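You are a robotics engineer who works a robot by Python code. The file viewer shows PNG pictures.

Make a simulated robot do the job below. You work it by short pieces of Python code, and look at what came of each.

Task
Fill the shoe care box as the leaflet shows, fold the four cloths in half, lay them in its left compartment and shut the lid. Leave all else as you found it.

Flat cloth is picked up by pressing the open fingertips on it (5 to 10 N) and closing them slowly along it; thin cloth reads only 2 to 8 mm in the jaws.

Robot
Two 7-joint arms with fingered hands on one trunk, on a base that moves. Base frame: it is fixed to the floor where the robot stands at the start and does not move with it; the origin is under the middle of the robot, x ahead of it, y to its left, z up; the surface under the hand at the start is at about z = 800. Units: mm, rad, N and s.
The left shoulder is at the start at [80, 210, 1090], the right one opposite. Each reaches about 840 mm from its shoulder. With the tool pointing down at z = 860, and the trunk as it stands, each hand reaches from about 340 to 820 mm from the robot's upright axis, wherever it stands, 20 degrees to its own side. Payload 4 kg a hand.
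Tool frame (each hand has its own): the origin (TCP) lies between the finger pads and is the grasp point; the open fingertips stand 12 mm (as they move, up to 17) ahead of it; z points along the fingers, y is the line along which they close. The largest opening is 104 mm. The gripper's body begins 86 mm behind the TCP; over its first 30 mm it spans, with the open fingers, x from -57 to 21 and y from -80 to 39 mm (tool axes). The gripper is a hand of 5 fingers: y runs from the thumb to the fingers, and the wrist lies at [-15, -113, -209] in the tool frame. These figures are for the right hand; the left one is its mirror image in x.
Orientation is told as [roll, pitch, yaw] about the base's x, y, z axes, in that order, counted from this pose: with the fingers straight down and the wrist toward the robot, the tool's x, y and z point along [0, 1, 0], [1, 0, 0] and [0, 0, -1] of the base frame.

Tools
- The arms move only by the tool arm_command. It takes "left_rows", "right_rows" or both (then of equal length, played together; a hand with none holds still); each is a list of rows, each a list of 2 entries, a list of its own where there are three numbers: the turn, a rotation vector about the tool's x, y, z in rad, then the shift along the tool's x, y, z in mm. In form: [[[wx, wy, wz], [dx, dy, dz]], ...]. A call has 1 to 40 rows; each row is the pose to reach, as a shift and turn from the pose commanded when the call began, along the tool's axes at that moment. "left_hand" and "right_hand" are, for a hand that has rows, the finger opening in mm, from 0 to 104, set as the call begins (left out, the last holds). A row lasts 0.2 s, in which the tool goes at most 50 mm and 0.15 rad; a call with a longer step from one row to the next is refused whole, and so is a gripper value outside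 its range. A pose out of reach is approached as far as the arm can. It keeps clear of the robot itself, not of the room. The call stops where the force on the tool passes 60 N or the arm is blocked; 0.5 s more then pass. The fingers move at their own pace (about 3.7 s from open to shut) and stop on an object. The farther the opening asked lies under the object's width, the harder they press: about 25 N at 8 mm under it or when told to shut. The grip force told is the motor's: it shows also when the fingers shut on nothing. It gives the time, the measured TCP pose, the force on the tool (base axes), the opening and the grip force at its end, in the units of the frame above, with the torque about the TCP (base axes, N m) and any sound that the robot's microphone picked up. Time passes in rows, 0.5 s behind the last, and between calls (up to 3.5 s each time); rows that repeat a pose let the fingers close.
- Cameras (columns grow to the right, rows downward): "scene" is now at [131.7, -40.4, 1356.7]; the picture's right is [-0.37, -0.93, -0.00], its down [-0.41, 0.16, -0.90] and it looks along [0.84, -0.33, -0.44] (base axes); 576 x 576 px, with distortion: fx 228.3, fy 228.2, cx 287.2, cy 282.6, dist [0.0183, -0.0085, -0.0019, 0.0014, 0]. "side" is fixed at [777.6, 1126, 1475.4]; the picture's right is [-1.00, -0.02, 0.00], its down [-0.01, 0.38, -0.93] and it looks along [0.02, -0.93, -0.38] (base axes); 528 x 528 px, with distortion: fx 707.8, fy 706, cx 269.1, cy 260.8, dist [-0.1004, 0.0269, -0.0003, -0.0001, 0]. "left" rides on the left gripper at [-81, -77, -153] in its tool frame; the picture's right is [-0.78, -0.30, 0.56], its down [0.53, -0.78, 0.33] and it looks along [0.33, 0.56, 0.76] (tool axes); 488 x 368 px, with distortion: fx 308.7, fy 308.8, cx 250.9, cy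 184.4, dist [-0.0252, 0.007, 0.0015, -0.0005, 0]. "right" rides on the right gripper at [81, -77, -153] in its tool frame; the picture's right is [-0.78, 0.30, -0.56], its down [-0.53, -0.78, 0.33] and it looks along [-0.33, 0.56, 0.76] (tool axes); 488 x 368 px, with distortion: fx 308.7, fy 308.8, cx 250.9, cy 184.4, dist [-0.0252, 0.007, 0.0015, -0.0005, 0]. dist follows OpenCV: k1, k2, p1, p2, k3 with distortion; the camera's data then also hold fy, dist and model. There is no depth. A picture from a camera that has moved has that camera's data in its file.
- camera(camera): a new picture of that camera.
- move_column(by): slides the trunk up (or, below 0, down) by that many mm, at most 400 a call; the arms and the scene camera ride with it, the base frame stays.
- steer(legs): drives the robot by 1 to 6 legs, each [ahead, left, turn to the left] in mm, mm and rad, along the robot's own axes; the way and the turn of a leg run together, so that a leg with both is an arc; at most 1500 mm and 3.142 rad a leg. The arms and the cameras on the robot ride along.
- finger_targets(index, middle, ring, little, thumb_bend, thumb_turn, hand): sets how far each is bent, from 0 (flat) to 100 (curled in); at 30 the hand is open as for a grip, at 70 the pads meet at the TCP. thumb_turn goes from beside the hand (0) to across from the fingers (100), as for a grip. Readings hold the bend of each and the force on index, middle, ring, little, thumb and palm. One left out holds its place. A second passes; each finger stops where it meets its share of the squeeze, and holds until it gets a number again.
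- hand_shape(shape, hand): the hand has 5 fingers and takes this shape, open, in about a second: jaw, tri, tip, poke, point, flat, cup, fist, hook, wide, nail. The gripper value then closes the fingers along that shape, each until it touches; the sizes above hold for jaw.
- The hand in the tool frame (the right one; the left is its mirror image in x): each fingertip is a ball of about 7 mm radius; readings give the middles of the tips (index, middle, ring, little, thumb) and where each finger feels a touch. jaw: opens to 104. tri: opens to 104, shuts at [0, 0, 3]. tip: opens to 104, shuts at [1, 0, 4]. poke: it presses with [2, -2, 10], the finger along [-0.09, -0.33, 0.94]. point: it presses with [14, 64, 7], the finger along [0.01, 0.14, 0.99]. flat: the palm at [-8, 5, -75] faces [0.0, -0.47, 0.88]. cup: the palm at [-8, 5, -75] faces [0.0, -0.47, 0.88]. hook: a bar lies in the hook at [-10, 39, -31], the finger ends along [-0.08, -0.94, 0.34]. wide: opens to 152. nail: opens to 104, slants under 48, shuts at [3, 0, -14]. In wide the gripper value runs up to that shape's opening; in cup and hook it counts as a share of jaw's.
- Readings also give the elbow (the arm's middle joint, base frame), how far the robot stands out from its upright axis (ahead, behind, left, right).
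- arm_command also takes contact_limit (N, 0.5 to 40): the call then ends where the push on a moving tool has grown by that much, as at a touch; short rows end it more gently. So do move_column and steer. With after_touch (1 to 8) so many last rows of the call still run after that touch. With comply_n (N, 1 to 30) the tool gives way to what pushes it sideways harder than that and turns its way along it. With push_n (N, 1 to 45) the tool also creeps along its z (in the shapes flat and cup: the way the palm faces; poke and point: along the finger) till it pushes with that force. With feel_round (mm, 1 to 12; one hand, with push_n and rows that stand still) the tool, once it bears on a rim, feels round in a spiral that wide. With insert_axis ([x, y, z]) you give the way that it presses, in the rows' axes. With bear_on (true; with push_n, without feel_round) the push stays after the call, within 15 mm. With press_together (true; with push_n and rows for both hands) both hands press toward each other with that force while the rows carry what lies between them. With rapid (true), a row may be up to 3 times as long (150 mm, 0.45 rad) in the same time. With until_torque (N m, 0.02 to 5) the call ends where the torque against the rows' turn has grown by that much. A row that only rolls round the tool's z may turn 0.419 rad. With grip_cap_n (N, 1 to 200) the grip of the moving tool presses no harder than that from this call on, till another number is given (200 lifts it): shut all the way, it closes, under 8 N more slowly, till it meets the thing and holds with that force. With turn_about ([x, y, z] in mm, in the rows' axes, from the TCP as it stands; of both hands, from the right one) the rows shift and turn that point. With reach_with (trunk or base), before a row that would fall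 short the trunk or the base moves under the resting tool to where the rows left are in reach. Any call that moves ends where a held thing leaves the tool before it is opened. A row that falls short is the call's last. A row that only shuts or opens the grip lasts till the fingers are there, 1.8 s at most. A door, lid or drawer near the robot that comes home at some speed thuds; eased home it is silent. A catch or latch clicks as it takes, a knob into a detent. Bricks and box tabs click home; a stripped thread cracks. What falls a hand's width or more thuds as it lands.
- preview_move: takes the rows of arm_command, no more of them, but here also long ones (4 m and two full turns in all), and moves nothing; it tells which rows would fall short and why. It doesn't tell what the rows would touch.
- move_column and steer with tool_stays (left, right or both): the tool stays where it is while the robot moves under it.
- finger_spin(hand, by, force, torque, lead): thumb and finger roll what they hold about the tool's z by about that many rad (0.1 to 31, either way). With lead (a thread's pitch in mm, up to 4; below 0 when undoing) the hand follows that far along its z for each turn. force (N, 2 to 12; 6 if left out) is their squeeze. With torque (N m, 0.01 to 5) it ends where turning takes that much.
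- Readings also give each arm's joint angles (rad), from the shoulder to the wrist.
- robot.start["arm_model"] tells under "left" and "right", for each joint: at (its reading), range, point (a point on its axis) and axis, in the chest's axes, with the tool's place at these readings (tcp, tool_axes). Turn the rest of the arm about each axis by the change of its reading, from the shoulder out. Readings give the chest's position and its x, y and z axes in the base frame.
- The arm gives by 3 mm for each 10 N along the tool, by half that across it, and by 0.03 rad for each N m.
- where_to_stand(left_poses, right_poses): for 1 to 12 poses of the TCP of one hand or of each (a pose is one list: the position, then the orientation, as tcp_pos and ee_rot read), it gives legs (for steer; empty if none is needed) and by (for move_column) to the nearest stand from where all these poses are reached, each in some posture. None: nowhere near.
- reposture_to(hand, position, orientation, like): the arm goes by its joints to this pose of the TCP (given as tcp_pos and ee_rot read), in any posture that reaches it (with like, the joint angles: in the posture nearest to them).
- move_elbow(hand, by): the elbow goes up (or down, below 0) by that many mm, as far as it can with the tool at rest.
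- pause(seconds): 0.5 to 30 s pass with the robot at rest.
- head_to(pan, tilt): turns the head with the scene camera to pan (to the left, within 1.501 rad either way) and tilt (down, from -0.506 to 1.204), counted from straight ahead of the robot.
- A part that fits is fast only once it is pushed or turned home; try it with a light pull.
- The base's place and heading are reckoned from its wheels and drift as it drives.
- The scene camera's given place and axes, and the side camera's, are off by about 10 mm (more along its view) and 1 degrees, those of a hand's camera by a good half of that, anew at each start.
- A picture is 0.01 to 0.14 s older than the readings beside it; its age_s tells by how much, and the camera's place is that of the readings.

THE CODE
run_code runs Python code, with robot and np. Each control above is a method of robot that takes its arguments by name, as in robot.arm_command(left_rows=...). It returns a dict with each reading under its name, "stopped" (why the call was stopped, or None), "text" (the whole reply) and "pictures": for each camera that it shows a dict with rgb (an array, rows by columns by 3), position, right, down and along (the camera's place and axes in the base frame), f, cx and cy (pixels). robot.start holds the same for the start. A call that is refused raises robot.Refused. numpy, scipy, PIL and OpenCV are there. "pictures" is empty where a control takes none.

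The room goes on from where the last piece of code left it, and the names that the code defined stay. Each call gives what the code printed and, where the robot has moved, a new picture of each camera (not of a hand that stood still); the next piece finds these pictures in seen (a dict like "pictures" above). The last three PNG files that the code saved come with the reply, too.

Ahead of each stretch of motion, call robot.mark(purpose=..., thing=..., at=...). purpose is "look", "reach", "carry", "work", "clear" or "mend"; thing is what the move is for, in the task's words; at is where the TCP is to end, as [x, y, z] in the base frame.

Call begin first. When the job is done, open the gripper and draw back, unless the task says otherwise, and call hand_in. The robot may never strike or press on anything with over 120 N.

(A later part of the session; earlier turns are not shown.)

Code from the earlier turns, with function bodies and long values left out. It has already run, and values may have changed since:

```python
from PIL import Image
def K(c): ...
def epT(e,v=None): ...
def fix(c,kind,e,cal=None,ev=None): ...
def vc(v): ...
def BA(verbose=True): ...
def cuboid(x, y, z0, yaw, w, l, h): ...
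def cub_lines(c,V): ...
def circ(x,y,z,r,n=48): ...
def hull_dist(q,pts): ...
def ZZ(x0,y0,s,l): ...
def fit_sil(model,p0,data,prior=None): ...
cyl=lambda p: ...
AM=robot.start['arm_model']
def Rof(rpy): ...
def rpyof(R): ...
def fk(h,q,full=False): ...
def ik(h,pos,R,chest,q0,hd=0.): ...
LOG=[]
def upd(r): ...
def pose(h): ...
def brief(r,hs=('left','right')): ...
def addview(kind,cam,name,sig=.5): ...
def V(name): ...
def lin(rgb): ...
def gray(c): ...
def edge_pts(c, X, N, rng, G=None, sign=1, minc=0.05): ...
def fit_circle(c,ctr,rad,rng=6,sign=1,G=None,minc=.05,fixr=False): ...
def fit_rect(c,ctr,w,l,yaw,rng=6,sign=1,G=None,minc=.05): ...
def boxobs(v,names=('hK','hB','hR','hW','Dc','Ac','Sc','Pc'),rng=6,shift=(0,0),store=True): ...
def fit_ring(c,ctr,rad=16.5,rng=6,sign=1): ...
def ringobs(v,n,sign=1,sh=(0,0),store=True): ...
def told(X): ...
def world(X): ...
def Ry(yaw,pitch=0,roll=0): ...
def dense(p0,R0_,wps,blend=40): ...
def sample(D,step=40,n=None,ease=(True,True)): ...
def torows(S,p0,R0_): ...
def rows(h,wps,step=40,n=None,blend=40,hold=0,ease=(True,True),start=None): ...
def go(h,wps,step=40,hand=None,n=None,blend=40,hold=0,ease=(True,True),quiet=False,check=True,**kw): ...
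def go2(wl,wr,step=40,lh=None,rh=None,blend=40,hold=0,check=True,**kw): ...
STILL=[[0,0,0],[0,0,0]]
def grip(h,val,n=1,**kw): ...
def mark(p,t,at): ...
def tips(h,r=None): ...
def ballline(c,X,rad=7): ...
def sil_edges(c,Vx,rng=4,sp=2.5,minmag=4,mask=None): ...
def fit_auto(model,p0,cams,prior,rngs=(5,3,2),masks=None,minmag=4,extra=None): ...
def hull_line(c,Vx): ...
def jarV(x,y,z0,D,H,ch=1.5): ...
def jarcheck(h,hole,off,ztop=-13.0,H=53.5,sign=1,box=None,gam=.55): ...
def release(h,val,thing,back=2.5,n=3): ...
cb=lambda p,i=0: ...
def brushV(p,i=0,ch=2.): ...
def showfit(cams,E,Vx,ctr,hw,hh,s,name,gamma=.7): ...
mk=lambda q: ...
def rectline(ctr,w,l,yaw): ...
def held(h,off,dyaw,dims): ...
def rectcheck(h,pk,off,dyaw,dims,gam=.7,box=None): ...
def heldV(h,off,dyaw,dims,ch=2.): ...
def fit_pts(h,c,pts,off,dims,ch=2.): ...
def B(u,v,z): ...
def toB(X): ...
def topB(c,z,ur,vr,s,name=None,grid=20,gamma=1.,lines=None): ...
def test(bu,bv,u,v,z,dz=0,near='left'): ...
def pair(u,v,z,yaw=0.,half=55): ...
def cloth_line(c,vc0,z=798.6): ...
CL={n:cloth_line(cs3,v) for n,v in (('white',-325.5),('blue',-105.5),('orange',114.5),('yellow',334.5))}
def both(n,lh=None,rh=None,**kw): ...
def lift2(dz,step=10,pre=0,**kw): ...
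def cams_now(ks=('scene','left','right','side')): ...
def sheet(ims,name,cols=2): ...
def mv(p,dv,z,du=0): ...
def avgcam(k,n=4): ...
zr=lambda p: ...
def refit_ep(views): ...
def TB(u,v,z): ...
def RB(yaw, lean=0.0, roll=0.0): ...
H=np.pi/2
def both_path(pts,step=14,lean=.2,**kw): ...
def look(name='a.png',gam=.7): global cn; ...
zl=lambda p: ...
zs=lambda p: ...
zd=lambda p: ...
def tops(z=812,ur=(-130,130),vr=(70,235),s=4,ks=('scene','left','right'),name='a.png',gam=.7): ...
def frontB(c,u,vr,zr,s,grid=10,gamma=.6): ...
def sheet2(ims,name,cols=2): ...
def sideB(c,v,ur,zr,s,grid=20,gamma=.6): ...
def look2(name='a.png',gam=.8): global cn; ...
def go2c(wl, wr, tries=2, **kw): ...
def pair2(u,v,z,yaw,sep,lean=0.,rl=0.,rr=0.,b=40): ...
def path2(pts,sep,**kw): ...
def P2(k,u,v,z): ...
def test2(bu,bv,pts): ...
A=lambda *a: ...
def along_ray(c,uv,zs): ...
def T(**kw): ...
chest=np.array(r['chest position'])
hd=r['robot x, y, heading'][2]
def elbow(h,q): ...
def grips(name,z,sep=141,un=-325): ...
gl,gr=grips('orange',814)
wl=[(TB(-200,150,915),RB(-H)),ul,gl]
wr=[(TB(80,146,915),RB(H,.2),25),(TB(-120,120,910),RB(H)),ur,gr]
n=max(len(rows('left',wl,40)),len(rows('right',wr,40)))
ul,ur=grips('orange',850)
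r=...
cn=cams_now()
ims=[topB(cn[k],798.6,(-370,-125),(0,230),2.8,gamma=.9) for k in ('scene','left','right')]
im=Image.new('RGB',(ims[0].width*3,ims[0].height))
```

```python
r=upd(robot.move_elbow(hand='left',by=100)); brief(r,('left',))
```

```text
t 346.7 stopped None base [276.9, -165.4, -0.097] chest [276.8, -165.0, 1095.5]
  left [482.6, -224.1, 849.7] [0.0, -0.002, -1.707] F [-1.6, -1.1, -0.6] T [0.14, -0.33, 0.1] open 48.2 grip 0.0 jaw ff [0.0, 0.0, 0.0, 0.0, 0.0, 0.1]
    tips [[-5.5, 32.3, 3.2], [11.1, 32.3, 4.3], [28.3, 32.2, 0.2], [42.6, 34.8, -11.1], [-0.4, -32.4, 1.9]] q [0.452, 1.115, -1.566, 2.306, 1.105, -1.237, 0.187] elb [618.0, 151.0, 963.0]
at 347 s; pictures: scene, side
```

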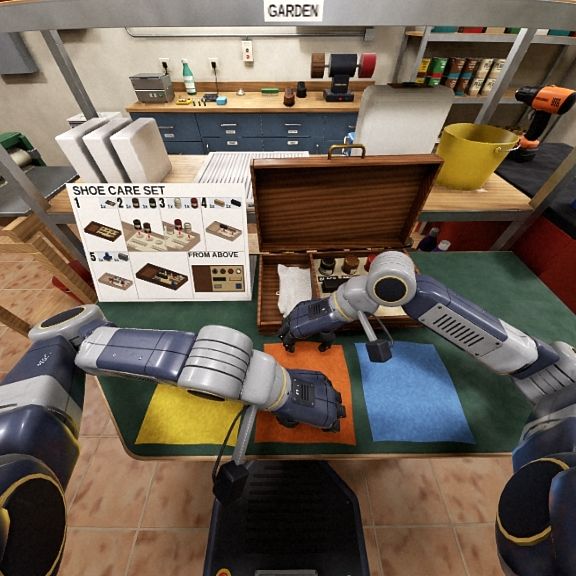

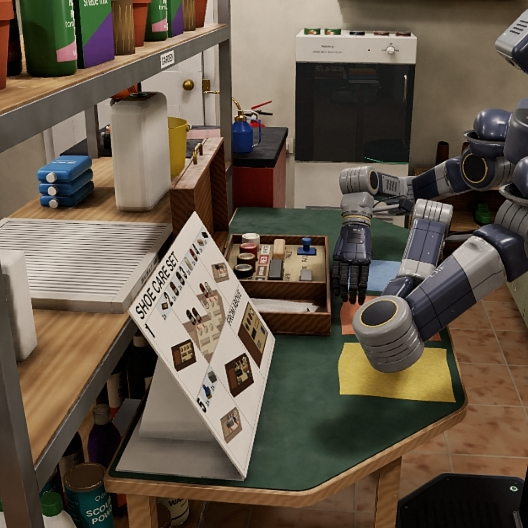

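```python
CL['orange']=(114.7,-0.055)
def grips(name,z,sep=141,un=-325,ro=0.02):
    vc,y=CL[name][:2]; f=lambda u: vc+np.tan(y)*(u+247)
    return (TB(un,f(un),z),RB(-H+y,0,ro)),(TB(un+sep,f(un+sep),z),RB(H+y,0,-ro))
gl,gr=grips('orange',813.5)
r=go2([gl],[gr],step=14)
mark('work','orange cloth',B(-325,119,812))
r=both(3,push_n=9)
r=both(6,lh=14,rh=14,push_n=8,grip_cap_n=20)
look2('a.png')
```

```text
rows 5
t 348.1 stopped None base [276.9, -165.4, -0.099] chest [276.5, -165.0, 1095.6]
  left [481.4, -221.5, 813.1] [0.003, -0.017, -1.709] F [-2.0, -0.6, 1.2] T [0.18, -0.27, 0.14] open 48.2 grip 0.1 jaw ff [0.0, 0.0, 0.0, 0.1, 0.1, 0.1]
    tips [[-5.5, 32.3, 3.2], [11.1, 32.3, 4.3], [28.3, 32.2, 0.2], [42.6, 34.8, -11.1], [-0.4, -32.4, 1.9]] q [0.557, 1.025, -1.749, 2.288, 0.967, -1.14, 0.108] elb [595.0, 171.0, 943.0]
  right [621.8, -241.4, 813.8] [0.0, -0.016, 1.438] F [0.2, -1.9, 3.7] T [0.08, 0.03, 0.17] open 48.8 grip 0.0 jaw ff [0.0, 0.1, 0.0, 0.0, 0.0, 0.1]
    tips [[5.7, 31.2, 3.8], [-9.7, 32.0, 3.9], [-27.3, 32.1, 0.0], [-43.0, 33.0, -12.0], [0.9, -33.1, 2.8]] q [0.873, 1.016, -1.517, 1.984, 1.384, -1.243, -0.513] elb [463.0, -601.0, 937.0]
  > left joints allow a turn about the tool's z of: [3.665, -1.047]
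  > right joints allow a turn about the tool's z of: [1.571, -2.967]
t 349.1 stopped None base [276.9, -165.4, -0.099] chest [275.7, -164.8, 1095.9]
  left [480.8, -221.4, 811.9] [0.005, -0.014, -1.709] F [-0.8, -0.4, 9.6] T [0.47, -0.1, -0.06] open 49.0 grip 0.1 jaw ff [0.0, 0.0, 0.1, 0.0, 2.9, 0.1]
    tips [[-5.5, 32.3, 3.2], [11.1, 32.3, 4.3], [28.3, 32.2, 0.2], [42.6, 34.8, -11.1], [-0.4, -32.4, 1.9]] q [0.553, 1.023, -1.752, 2.285, 0.96, -1.141, 0.11] elb [595.0, 170.0, 943.0]
  right [621.1, -241.2, 812.2] [-0.002, -0.012, 1.44] F [-0.4, -1.8, 10.1] T [-0.18, -0.02, 0.12] open 49.2 grip 0.1 jaw ff [0.1, 0.0, 0.0, 0.1, 0.0, 0.0]
    tips [[5.7, 31.2, 3.8], [-9.7, 32.0, 3.9], [-27.3, 32.1, 0.0], [-43.0, 33.0, -12.0], [0.9, -33.1, 2.8]] q [0.873, 1.012, -1.522, 1.983, 1.379, -1.241, -0.513] elb [463.0, -601.1, 936.0]
  > left_touch: [-, -, -, -, [-3.2, -36.8, 12.3]]
  > left joints allow a turn about the tool's z of: [3.665, -1.222]
  > right joints allow a turn about the tool's z of: [1.571, -2.967]
t 350.9 stopped stopped in row 1 (right hand): the held thing left the tool; the commanded pose is now the measured one base [276.9, -165.4, -0.097] chest [276.5, -165.0, 1095.6]
  left [482.3, -221.7, 810.9] [0.003, -0.019, -1.707] F [-0.2, -0.8, 2.3] T [-0.06, -0.07, -0.09] open 10.2 grip 14.9 jaw ff [0.0, 0.0, 0.1, 0.0, 0.1, 0.0]
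    tips [[-5.6, 8.7, 3.1], [9.6, 8.8, 2.1], [28.0, 5.3, 0.9], [42.8, 7.7, -11.8], [-0.5, -4.5, -1.1]] q [0.564, 1.019, -1.758, 2.283, 0.962, -1.133, 0.101] elb [593.0, 172.0, 941.0]
  right [621.6, -241.3, 811.2] [0.0, -0.016, 1.438] F [-0.3, 0.4, 1.0] T [-0.16, 0.01, 0.05] open 8.4 grip 17.3 jaw ff [0.0, 0.0, 0.0, 0.1, 0.1, 0.1]
    tips [[6.7, 6.2, 2.0], [-10.9, 6.2, 2.2], [-26.8, 5.9, 0.9], [-43.4, 8.6, -11.8], [1.0, -2.7, -1.0]] q [0.874, 1.009, -1.522, 1.983, 1.379, -1.241, -0.517] elb [462.0, -601.0, 935.0]
  > left joints allow a turn about the tool's z of: [3.665, -1.222]
  > right joints allow a turn about the tool's z of: [1.571, -2.967]
  > stopped in row 1 (right hand): the held thing left the tool; the commanded pose is now the measured one
at 352 s; pictures: scene, right, left, side, a.png
```

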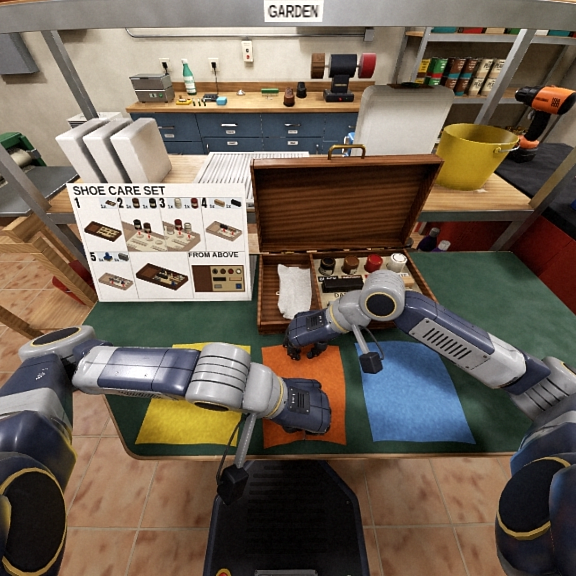

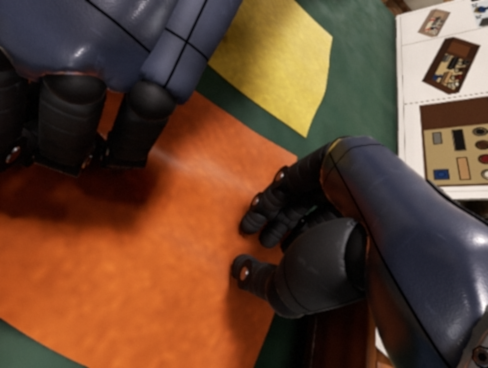

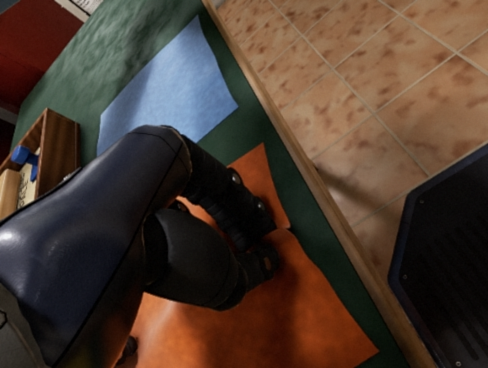

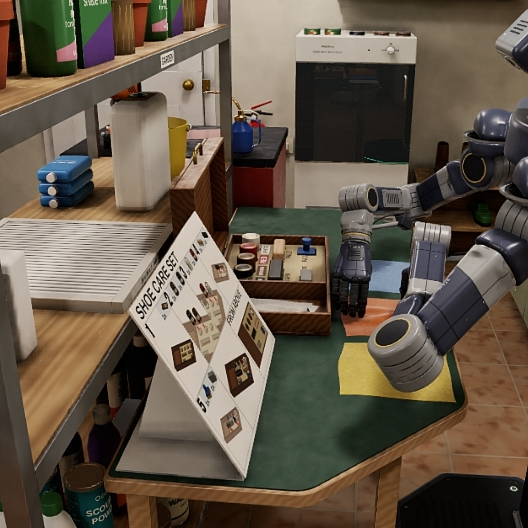

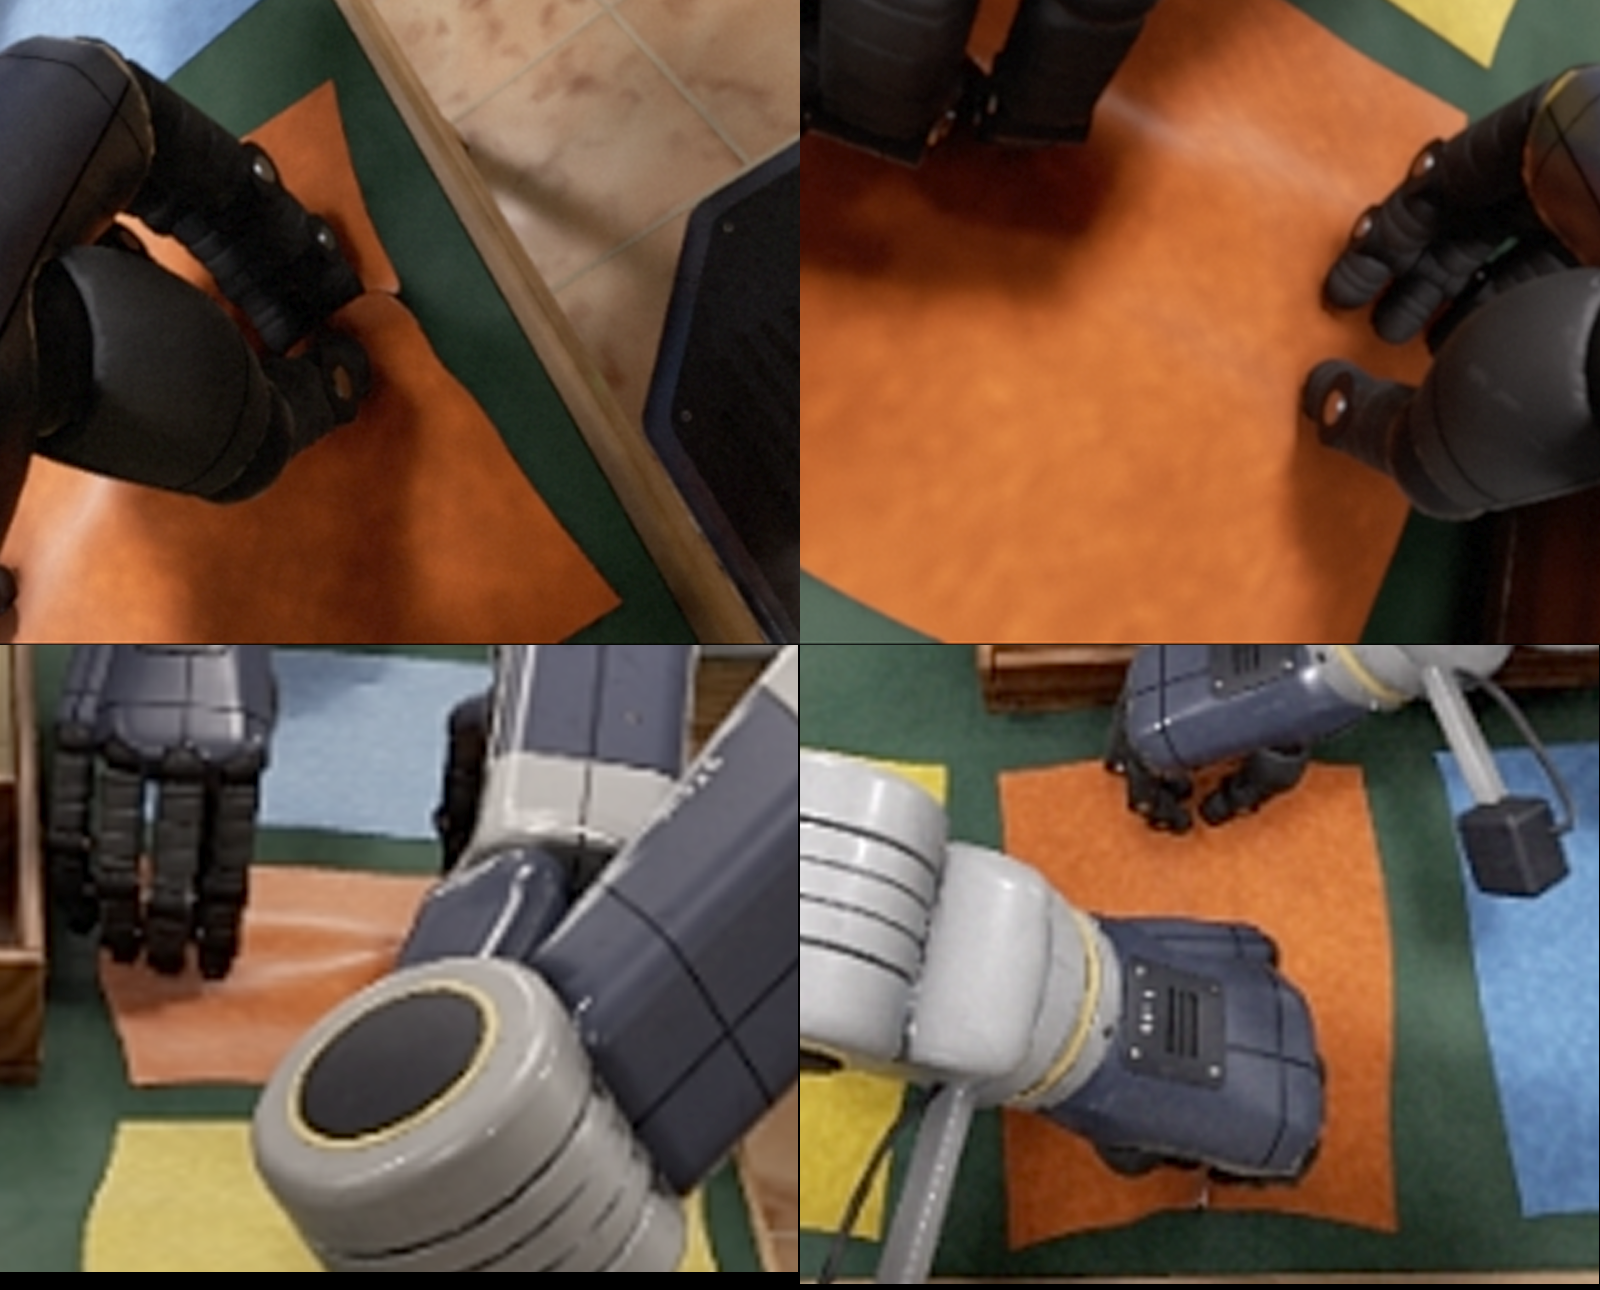

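```python
def tops2(z,ur,vr,s,name='b.png',gam=.9,ks=('scene','left','right')):
    ims=[topB(cn[k],z,ur,vr,s,gamma=gam) for k in ks]
    im=Image.new('RGB',(ims[0].width*len(ims),ims[0].height))
    for i,x in enumerate(ims): im.paste(x,(i*x.width,0))
    im.save(name)
tops2(798.6,(-370,-125),(0,230),2.8)
for h in ('left','right'): print(h,toB(world(pose(h)[0])))
```

```text
left [-324.5  119.3  810.9]
right [-184.1  111.4  811.2]
at 352 s; pictures: b.png
```

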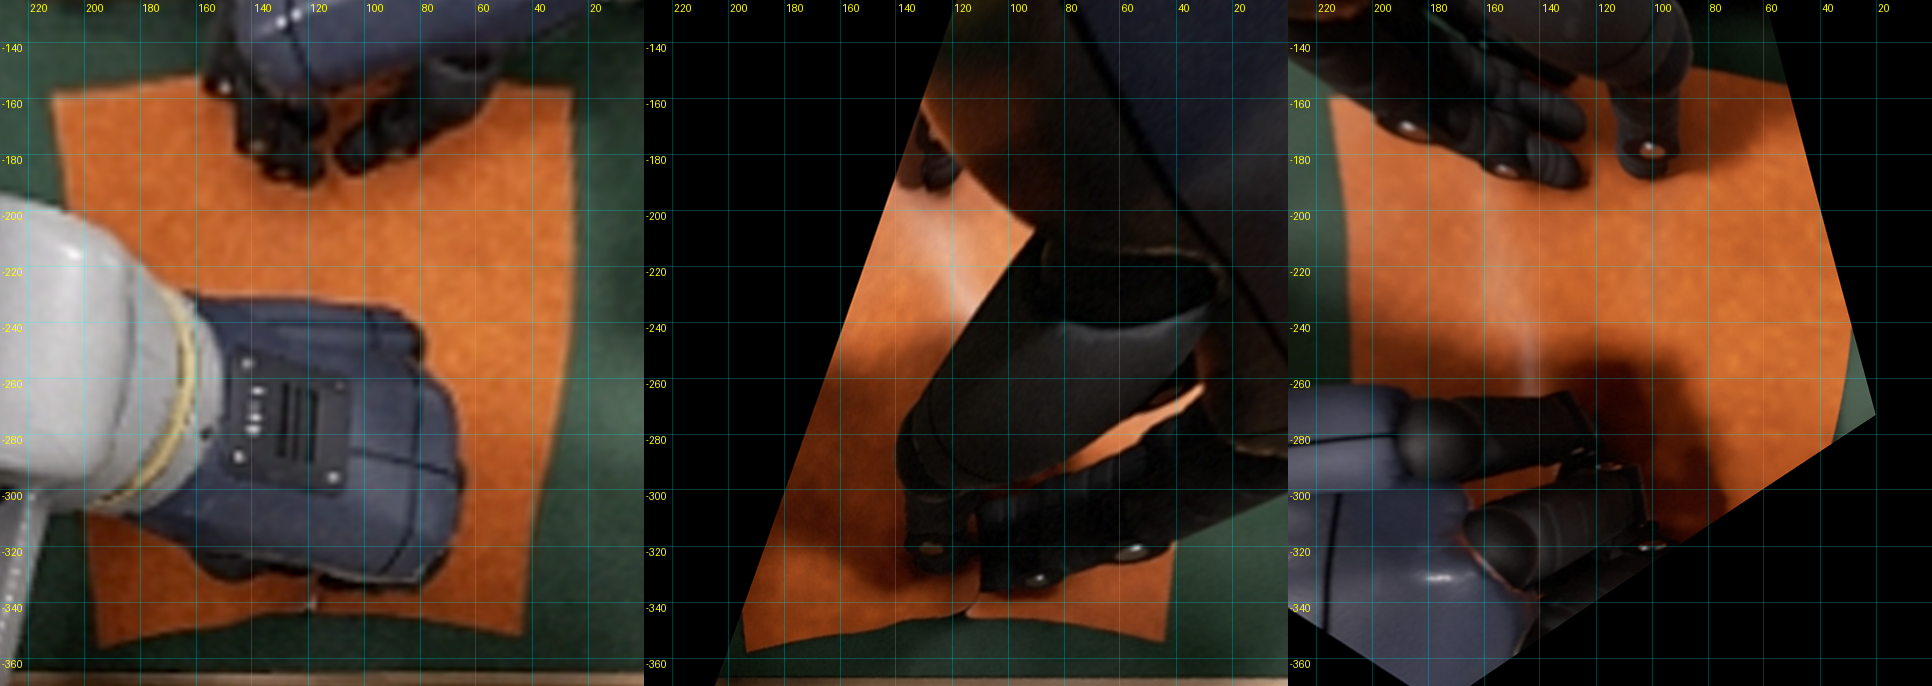

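```python
mark('mend','orange cloth',B(-184,118.5,812))
y=-0.02
r=go('right',[(TB(-184,113,823),RB(H+y,0,-.02),4),(TB(-184,118.5,823),RB(H+y,0,-.02))],n=6,hand=50,hold=1)
r=go('right',[(TB(-184,118.5,813.5),RB(H+y,0,-.02))],n=3)
r=upd(robot.arm_command(right_rows=[STILL]*3,push_n=9)); brief(r,('right',))
r=upd(robot.arm_command(right_rows=[STILL]*6,right_hand=14,push_n=8,grip_cap_n=20)); brief(r)
look2('a.png'); tops2(798.6,(-370,-125),(0,230),2.8)
```

```text
rows 7
t 353.7 stopped None base [276.9, -165.4, -0.099] chest [276.5, -165.1, 1095.7]
  right [622.8, -234.2, 822.7] [0.003, -0.016, 1.47] F [-1.1, -1.1, 2.3] T [0.01, -0.11, -0.02] open 50.4 grip 0.1 jaw ff [0.0, 0.0, 0.1, 0.0, 0.0, 0.0]
    tips [[6.3, 32.5, 4.5], [-11.2, 31.9, 4.1], [-27.2, 33.0, -0.3], [-42.4, 35.4, -11.1], [0.3, -32.8, 2.5]] q [0.822, 1.035, -1.48, 1.97, 1.414, -1.264, -0.51] elb [476.0, -597.0, 941.0]
  > right joints allow a turn about the tool's z of: [1.571, -2.967]
rows 3
t 354.5 stopped None base [276.9, -165.4, -0.097] chest [276.4, -165.1, 1095.7]
  right [622.3, -234.5, 813.8] [-0.005, -0.026, 1.47] F [-2.0, -0.7, 2.7] T [0.01, -0.14, -0.05] open 50.4 grip 0.0 jaw ff [0.0, 0.0, 0.1, 0.0, 0.0, 0.0]
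    tips [[6.3, 32.5, 4.5], [-11.2, 31.9, 4.1], [-27.2, 33.0, -0.3], [-42.4, 35.4, -11.1], [0.3, -32.8, 2.5]] q [0.846, 1.007, -1.508, 1.97, 1.391, -1.243, -0.538] elb [468.0, -597.0, 934.0]
  > right joints allow a turn about the tool's z of: [1.571, -2.967]
t 355.3 stopped None base [276.9, -165.4, -0.099] chest [276.1, -165.1, 1095.8]
  right [622.1, -234.3, 812.9] [-0.005, -0.023, 1.47] F [-2.1, -0.9, 8.6] T [-0.18, -0.23, -0.06] open 50.6 grip 0.0 jaw ff [0.1, 0.0, 0.0, 0.0, 0.1, 0.1]
    tips [[6.3, 32.5, 4.5], [-11.2, 31.9, 4.1], [-27.2, 33.0, -0.3], [-42.4, 35.4, -11.1], [0.3, -32.8, 2.5]] q [0.845, 1.007, -1.51, 1.969, 1.386, -1.243, -0.536] elb [469.0, -596.0, 934.0]
  > right joints allow a turn about the tool's z of: [1.571, -2.967]
t 358.2 stopped None base [276.9, -165.4, -0.097] chest [276.0, -164.4, 1095.7]
  left [482.4, -222.2, 812.0] [0.005, -0.024, -1.707] F [0.1, -3.7, 4.1] T [-0.16, 0.02, -0.14] open 1.6 grip 0.8 jaw ff [0.1, 0.1, 0.0, 0.1, 0.0, 0.1]
    tips [[-6.3, 6.8, 5.1], [10.5, 4.9, 3.8], [28.6, -0.3, -0.1], [42.9, 1.9, -12.1], [0.6, -9.1, 3.5]] q [0.564, 1.019, -1.756, 2.283, 0.962, -1.131, 0.099] elb [593.0, 172.0, 942.0]
  right [622.2, -231.6, 812.7] [-0.005, -0.03, 1.47] F [-1.7, 4.0, 9.9] T [-0.12, -0.34, -0.1] open 14.4 grip 0.1 jaw ff [0.0, 0.0, 0.0, 0.1, 0.5, 0.0]
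    tips [[6.3, 17.0, 5.4], [-11.2, 14.6, 3.7], [-27.5, 14.6, -0.2], [-43.2, 16.6, -12.3], [0.5, -15.7, 2.8]] q [0.843, 1.002, -1.51, 1.967, 1.386, -1.237, -0.538] elb [468.0, -595.0, 933.0]
  > right_touch: [-, -, -, -, [4.9, -19.1, 11.9]]
  > right joints allow a turn about the tool's z of: [1.571, -2.967]
at 358 s; pictures: scene, right, side, a.png, b.png
```

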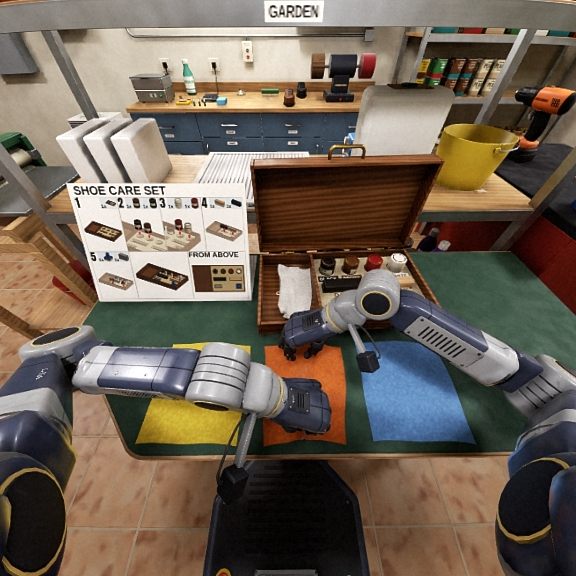

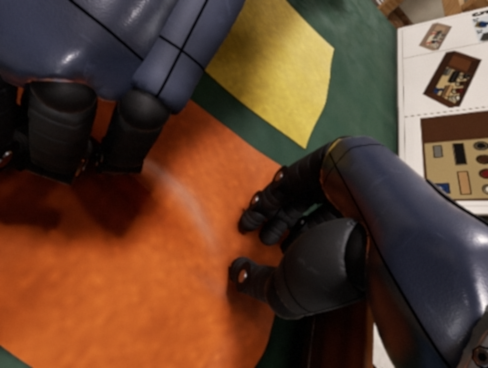

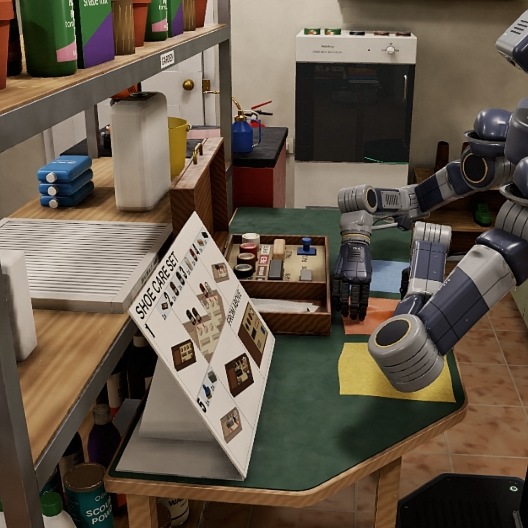

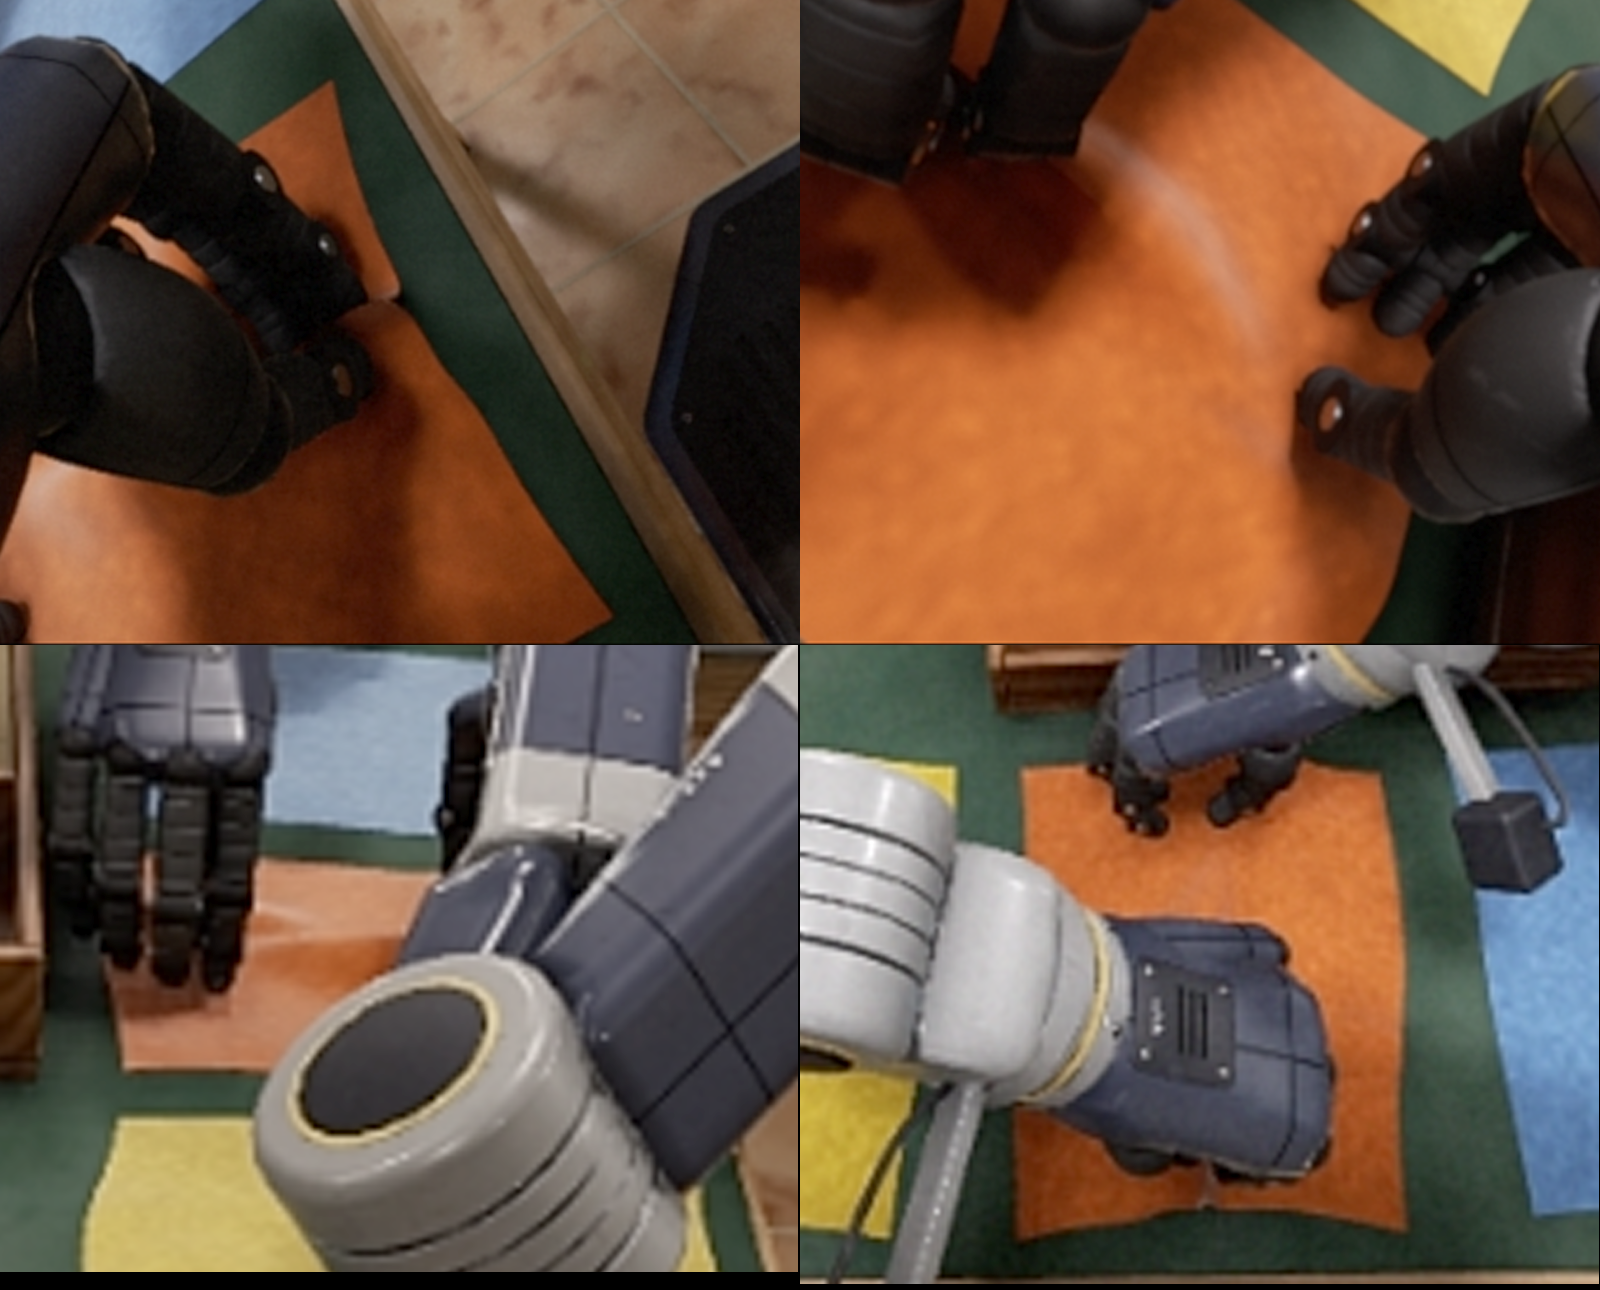

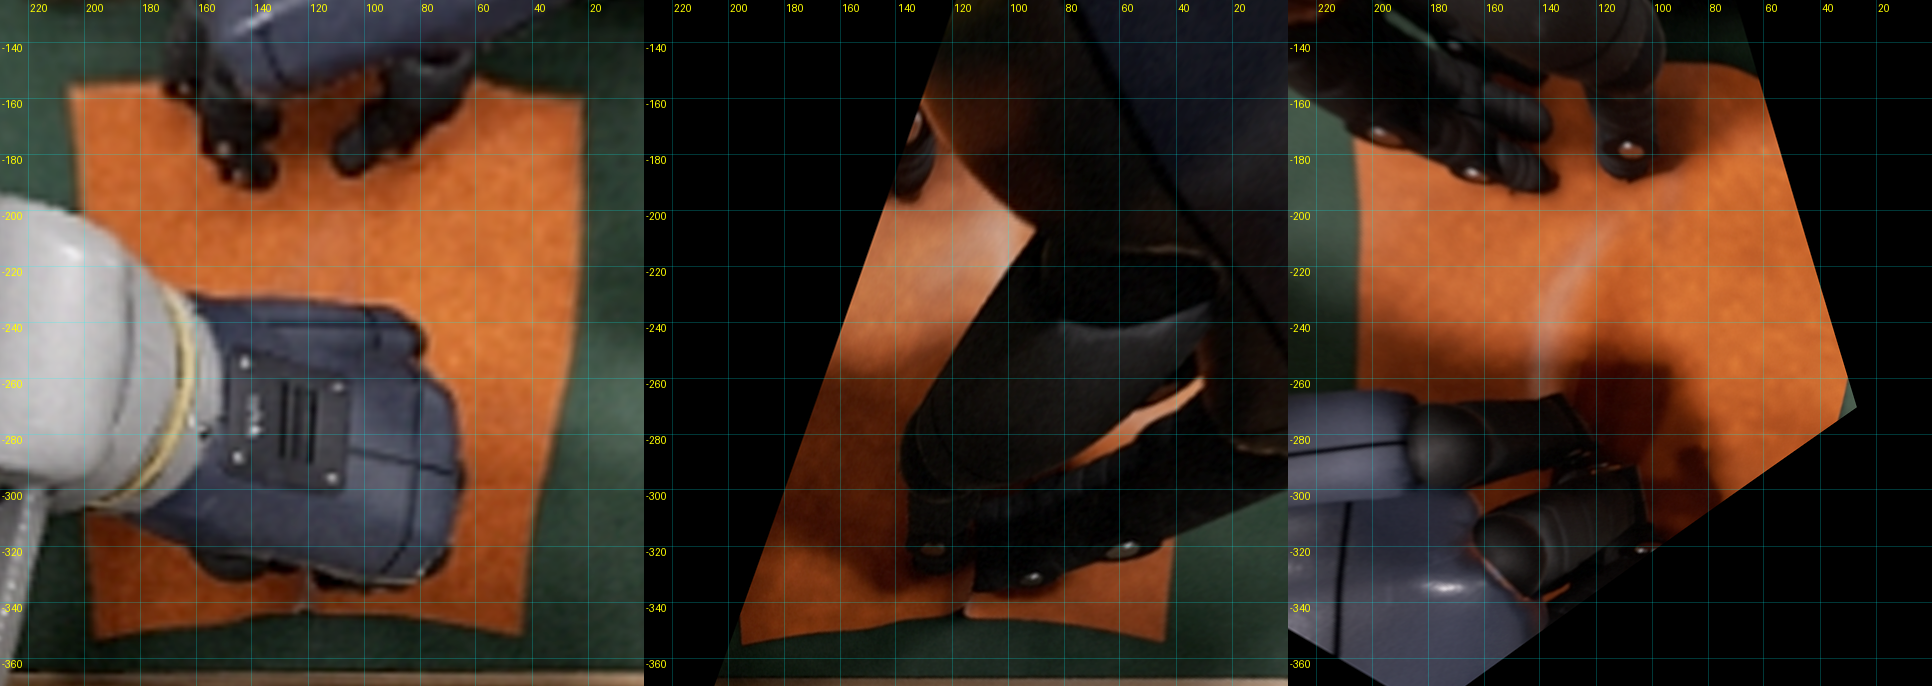

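```python
mark('mend','orange cloth',B(-174,114,812))
y=-0.03
r=go('right',[(TB(-183,120,824),RB(H+y,0,-.02),4),(TB(-174,114.5,824),RB(H+y,0,-.02))],n=6,hand=48,hold=1)
look2('a.png'); tops2(798.6,(-290,-125),(0,230),2.8)
print(toB(world(pose('right')[0])))
```

```text
rows 7
t 360.1 stopped None base [276.8, -165.4, -0.097] chest [276.2, -165.1, 1095.7]
  right [631.3, -241.5, 820.6] [0.004, -0.011, 1.454] F [-2.6, 0.8, 4.0] T [-0.28, -0.13, 0.11] open 48.0 grip 0.1 jaw ff [0.0, 0.0, 0.0, 1.5, 0.0, 0.0]
    tips [[5.4, 30.9, 4.0], [-10.6, 30.8, 3.7], [-28.0, 31.6, 0.0], [-41.8, 33.6, -12.2], [0.5, -32.1, 2.0]] q [0.831, 1.031, -1.468, 1.943, 1.419, -1.272, -0.532] elb [474.0, -597.0, 940.0]
  > right_touch: [-, -, -, [-51.6, 36.0, -30.5], -]
  > right joints allow a turn about the tool's z of: [1.571, -2.967]
[-174.4  112.1  820.6]
at 360 s; pictures: scene, right, side, a.png, b.png
```

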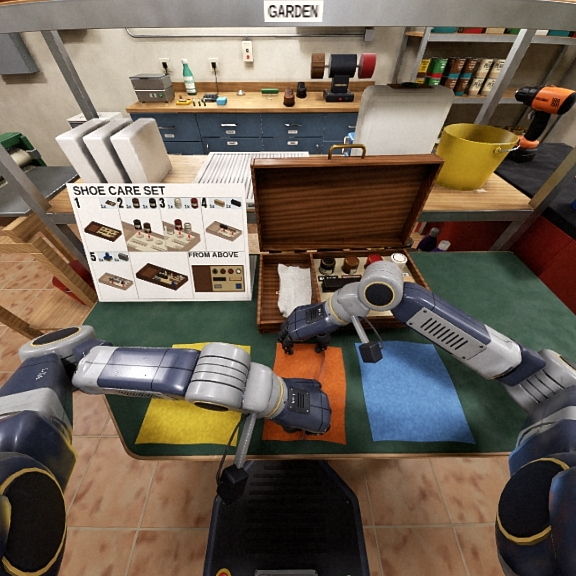

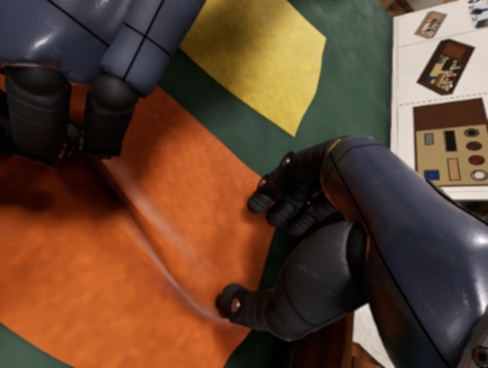

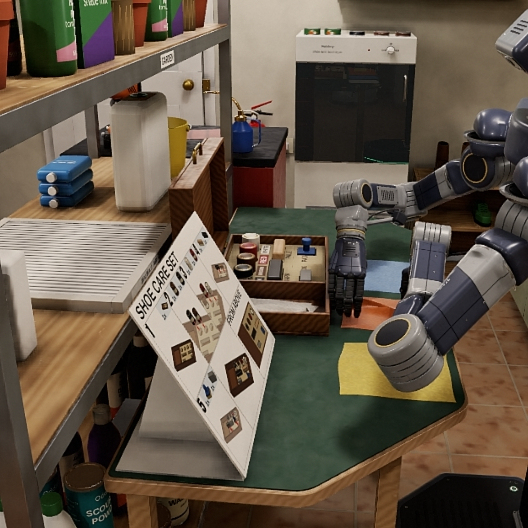

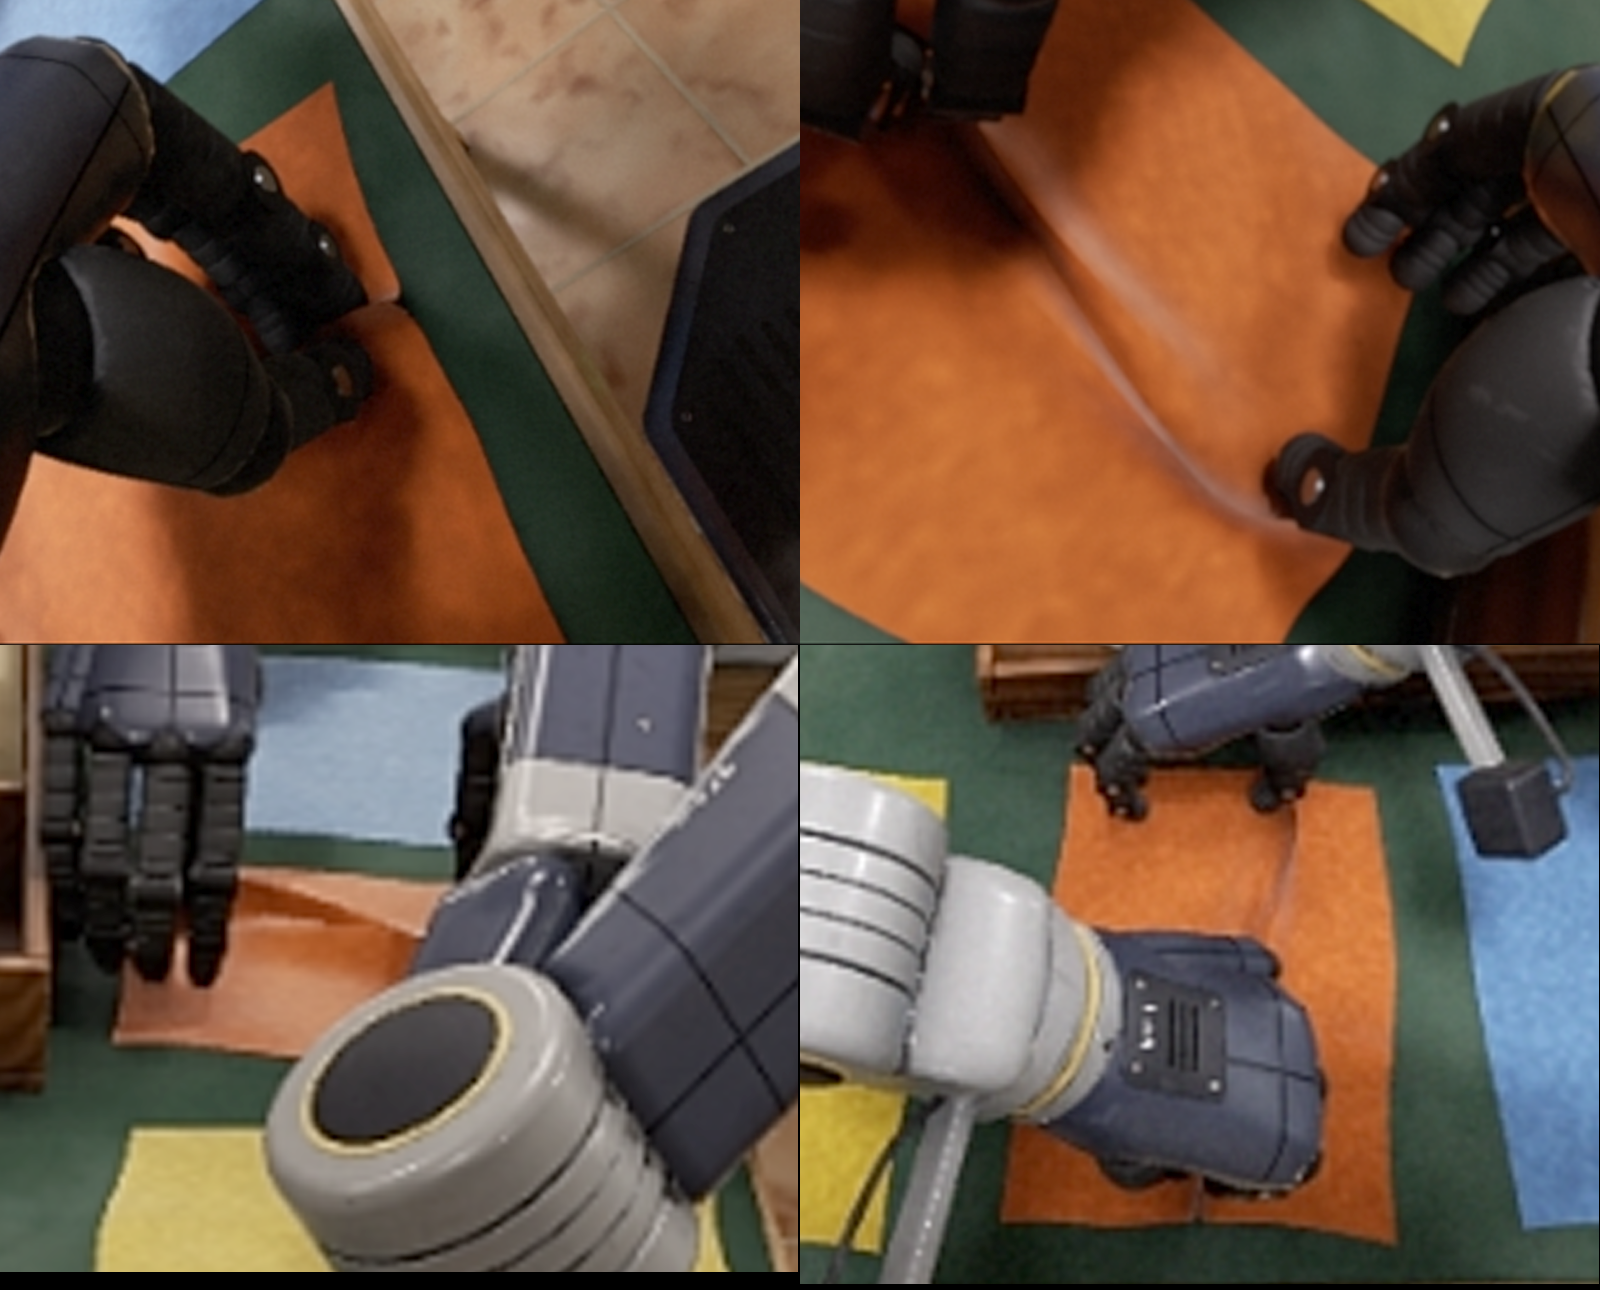

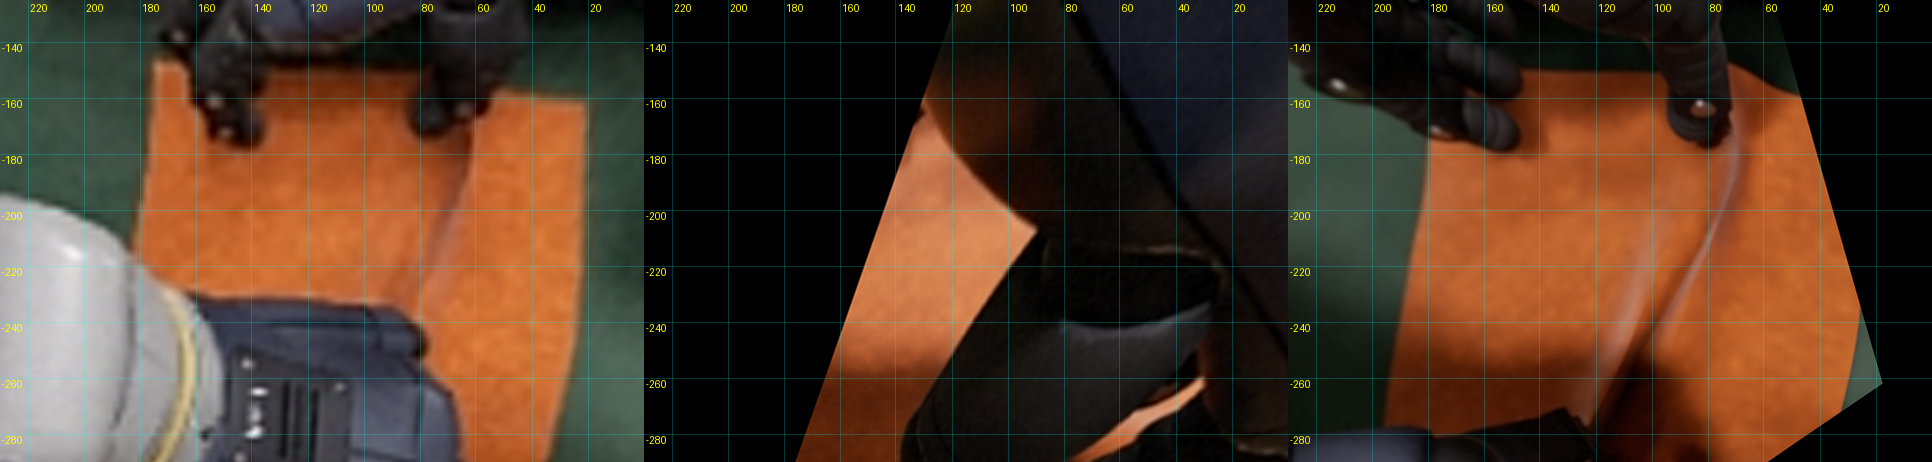

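```python
y=-0.03
pl,Rl=pose('left'); bl=toB(world(pl))
r=go2([(TB(bl[0]-7,bl[1],813),Rl)],[(TB(-181,112,818),RB(H+y,0,.02),3),(TB(-183,112,813.5),RB(H+y,0,.02))],step=6,lh=0,hold=1)
rr=[STILL]*2+[[[0,0,0],[0,36*(i+1)/6,0]] for i in range(6)]
r=upd(robot.arm_command(right_rows=rr,push_n=6)); brief(r)
look2('a.png'); tops2(798.6,(-370,-125),(0,230),2.8)
for h in ('left','right'): print(h,toB(world(pose(h)[0])))
```

```text
rows 5
t 361.5 stopped None base [276.9, -165.4, -0.097] chest [276.8, -164.9, 1095.7]
  left [477.2, -221.0, 811.8] [0.009, -0.021, -1.707] F [2.5, -1.9, 2.1] T [-0.07, 0.06, -0.23] open 0.0 grip 20.1 jaw ff [0.1, 0.0, 0.1, 0.0, 0.0, 0.0]
    tips [[-2.2, 6.1, 4.3], [11.1, 4.5, 4.5], [28.6, -0.3, -0.1], [42.9, 1.9, -12.1], [2.8, -6.9, 2.0]] q [0.559, 1.011, -1.766, 2.3, 0.935, -1.143, 0.124] elb [593.0, 170.0, 940.0]
  right [623.5, -240.5, 813.3] [0.004, 0.016, 1.454] F [-1.3, 0.5, 1.5] T [-0.08, -0.19, -0.02] open 47.8 grip 0.1 jaw ff [0.1, 0.1, 0.0, 0.1, 0.0, 0.0]
    tips [[5.4, 30.9, 4.0], [-10.6, 30.8, 3.7], [-28.0, 31.6, 0.0], [-43.0, 34.5, -12.3], [0.5, -32.1, 2.0]] q [0.831, 1.025, -1.497, 1.967, 1.379, -1.274, -0.501] elb [473.0, -597.0, 939.0]
  > left joints allow a turn about the tool's z of: [3.665, -1.047]
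  > right joints allow a turn about the tool's z of: [1.571, -2.967]
t 363.7 stopped None base [276.9, -165.4, -0.099] chest [276.3, -165.3, 1095.7]
  left [477.1, -221.3, 811.7] [0.009, -0.021, -1.707] F [3.0, -1.1, 2.7] T [-0.07, 0.06, -0.23] open 0.0 grip 19.3 jaw ff [0.0, 0.1, 0.1, 0.1, 0.0, 0.0]
    tips [[-2.2, 6.1, 4.3], [9.3, 5.7, 4.4], [28.6, -0.3, -0.1], [42.9, 1.9, -12.1], [2.1, -7.2, 2.0]] q [0.56, 1.011, -1.766, 2.3, 0.935, -1.143, 0.122] elb [593.0, 170.0, 940.0]
  right [627.2, -206.3, 812.5] [0.002, 0.01, 1.452] F [0.4, -4.6, 7.8] T [0.14, 0.06, 0.21] open 47.2 grip 0.1 jaw ff [0.3, 0.0, 0.0, 0.0, 0.1, 0.1]
    tips [[5.4, 30.9, 4.0], [-10.5, 29.6, 4.4], [-28.0, 31.6, 0.0], [-43.0, 34.5, -12.3], [0.5, -32.1, 2.0]] q [0.698, 1.019, -1.48, 1.932, 1.318, -1.246, -0.41] elb [500.0, -576.0, 937.0]
  > right joints allow a turn about the tool's z of: [1.571, -2.967]
left [-329.8  119.3  811.7]
right [-181.5  146.8  812.5]
at 364 s; pictures: scene, right, left, side, a.png, b.png
```

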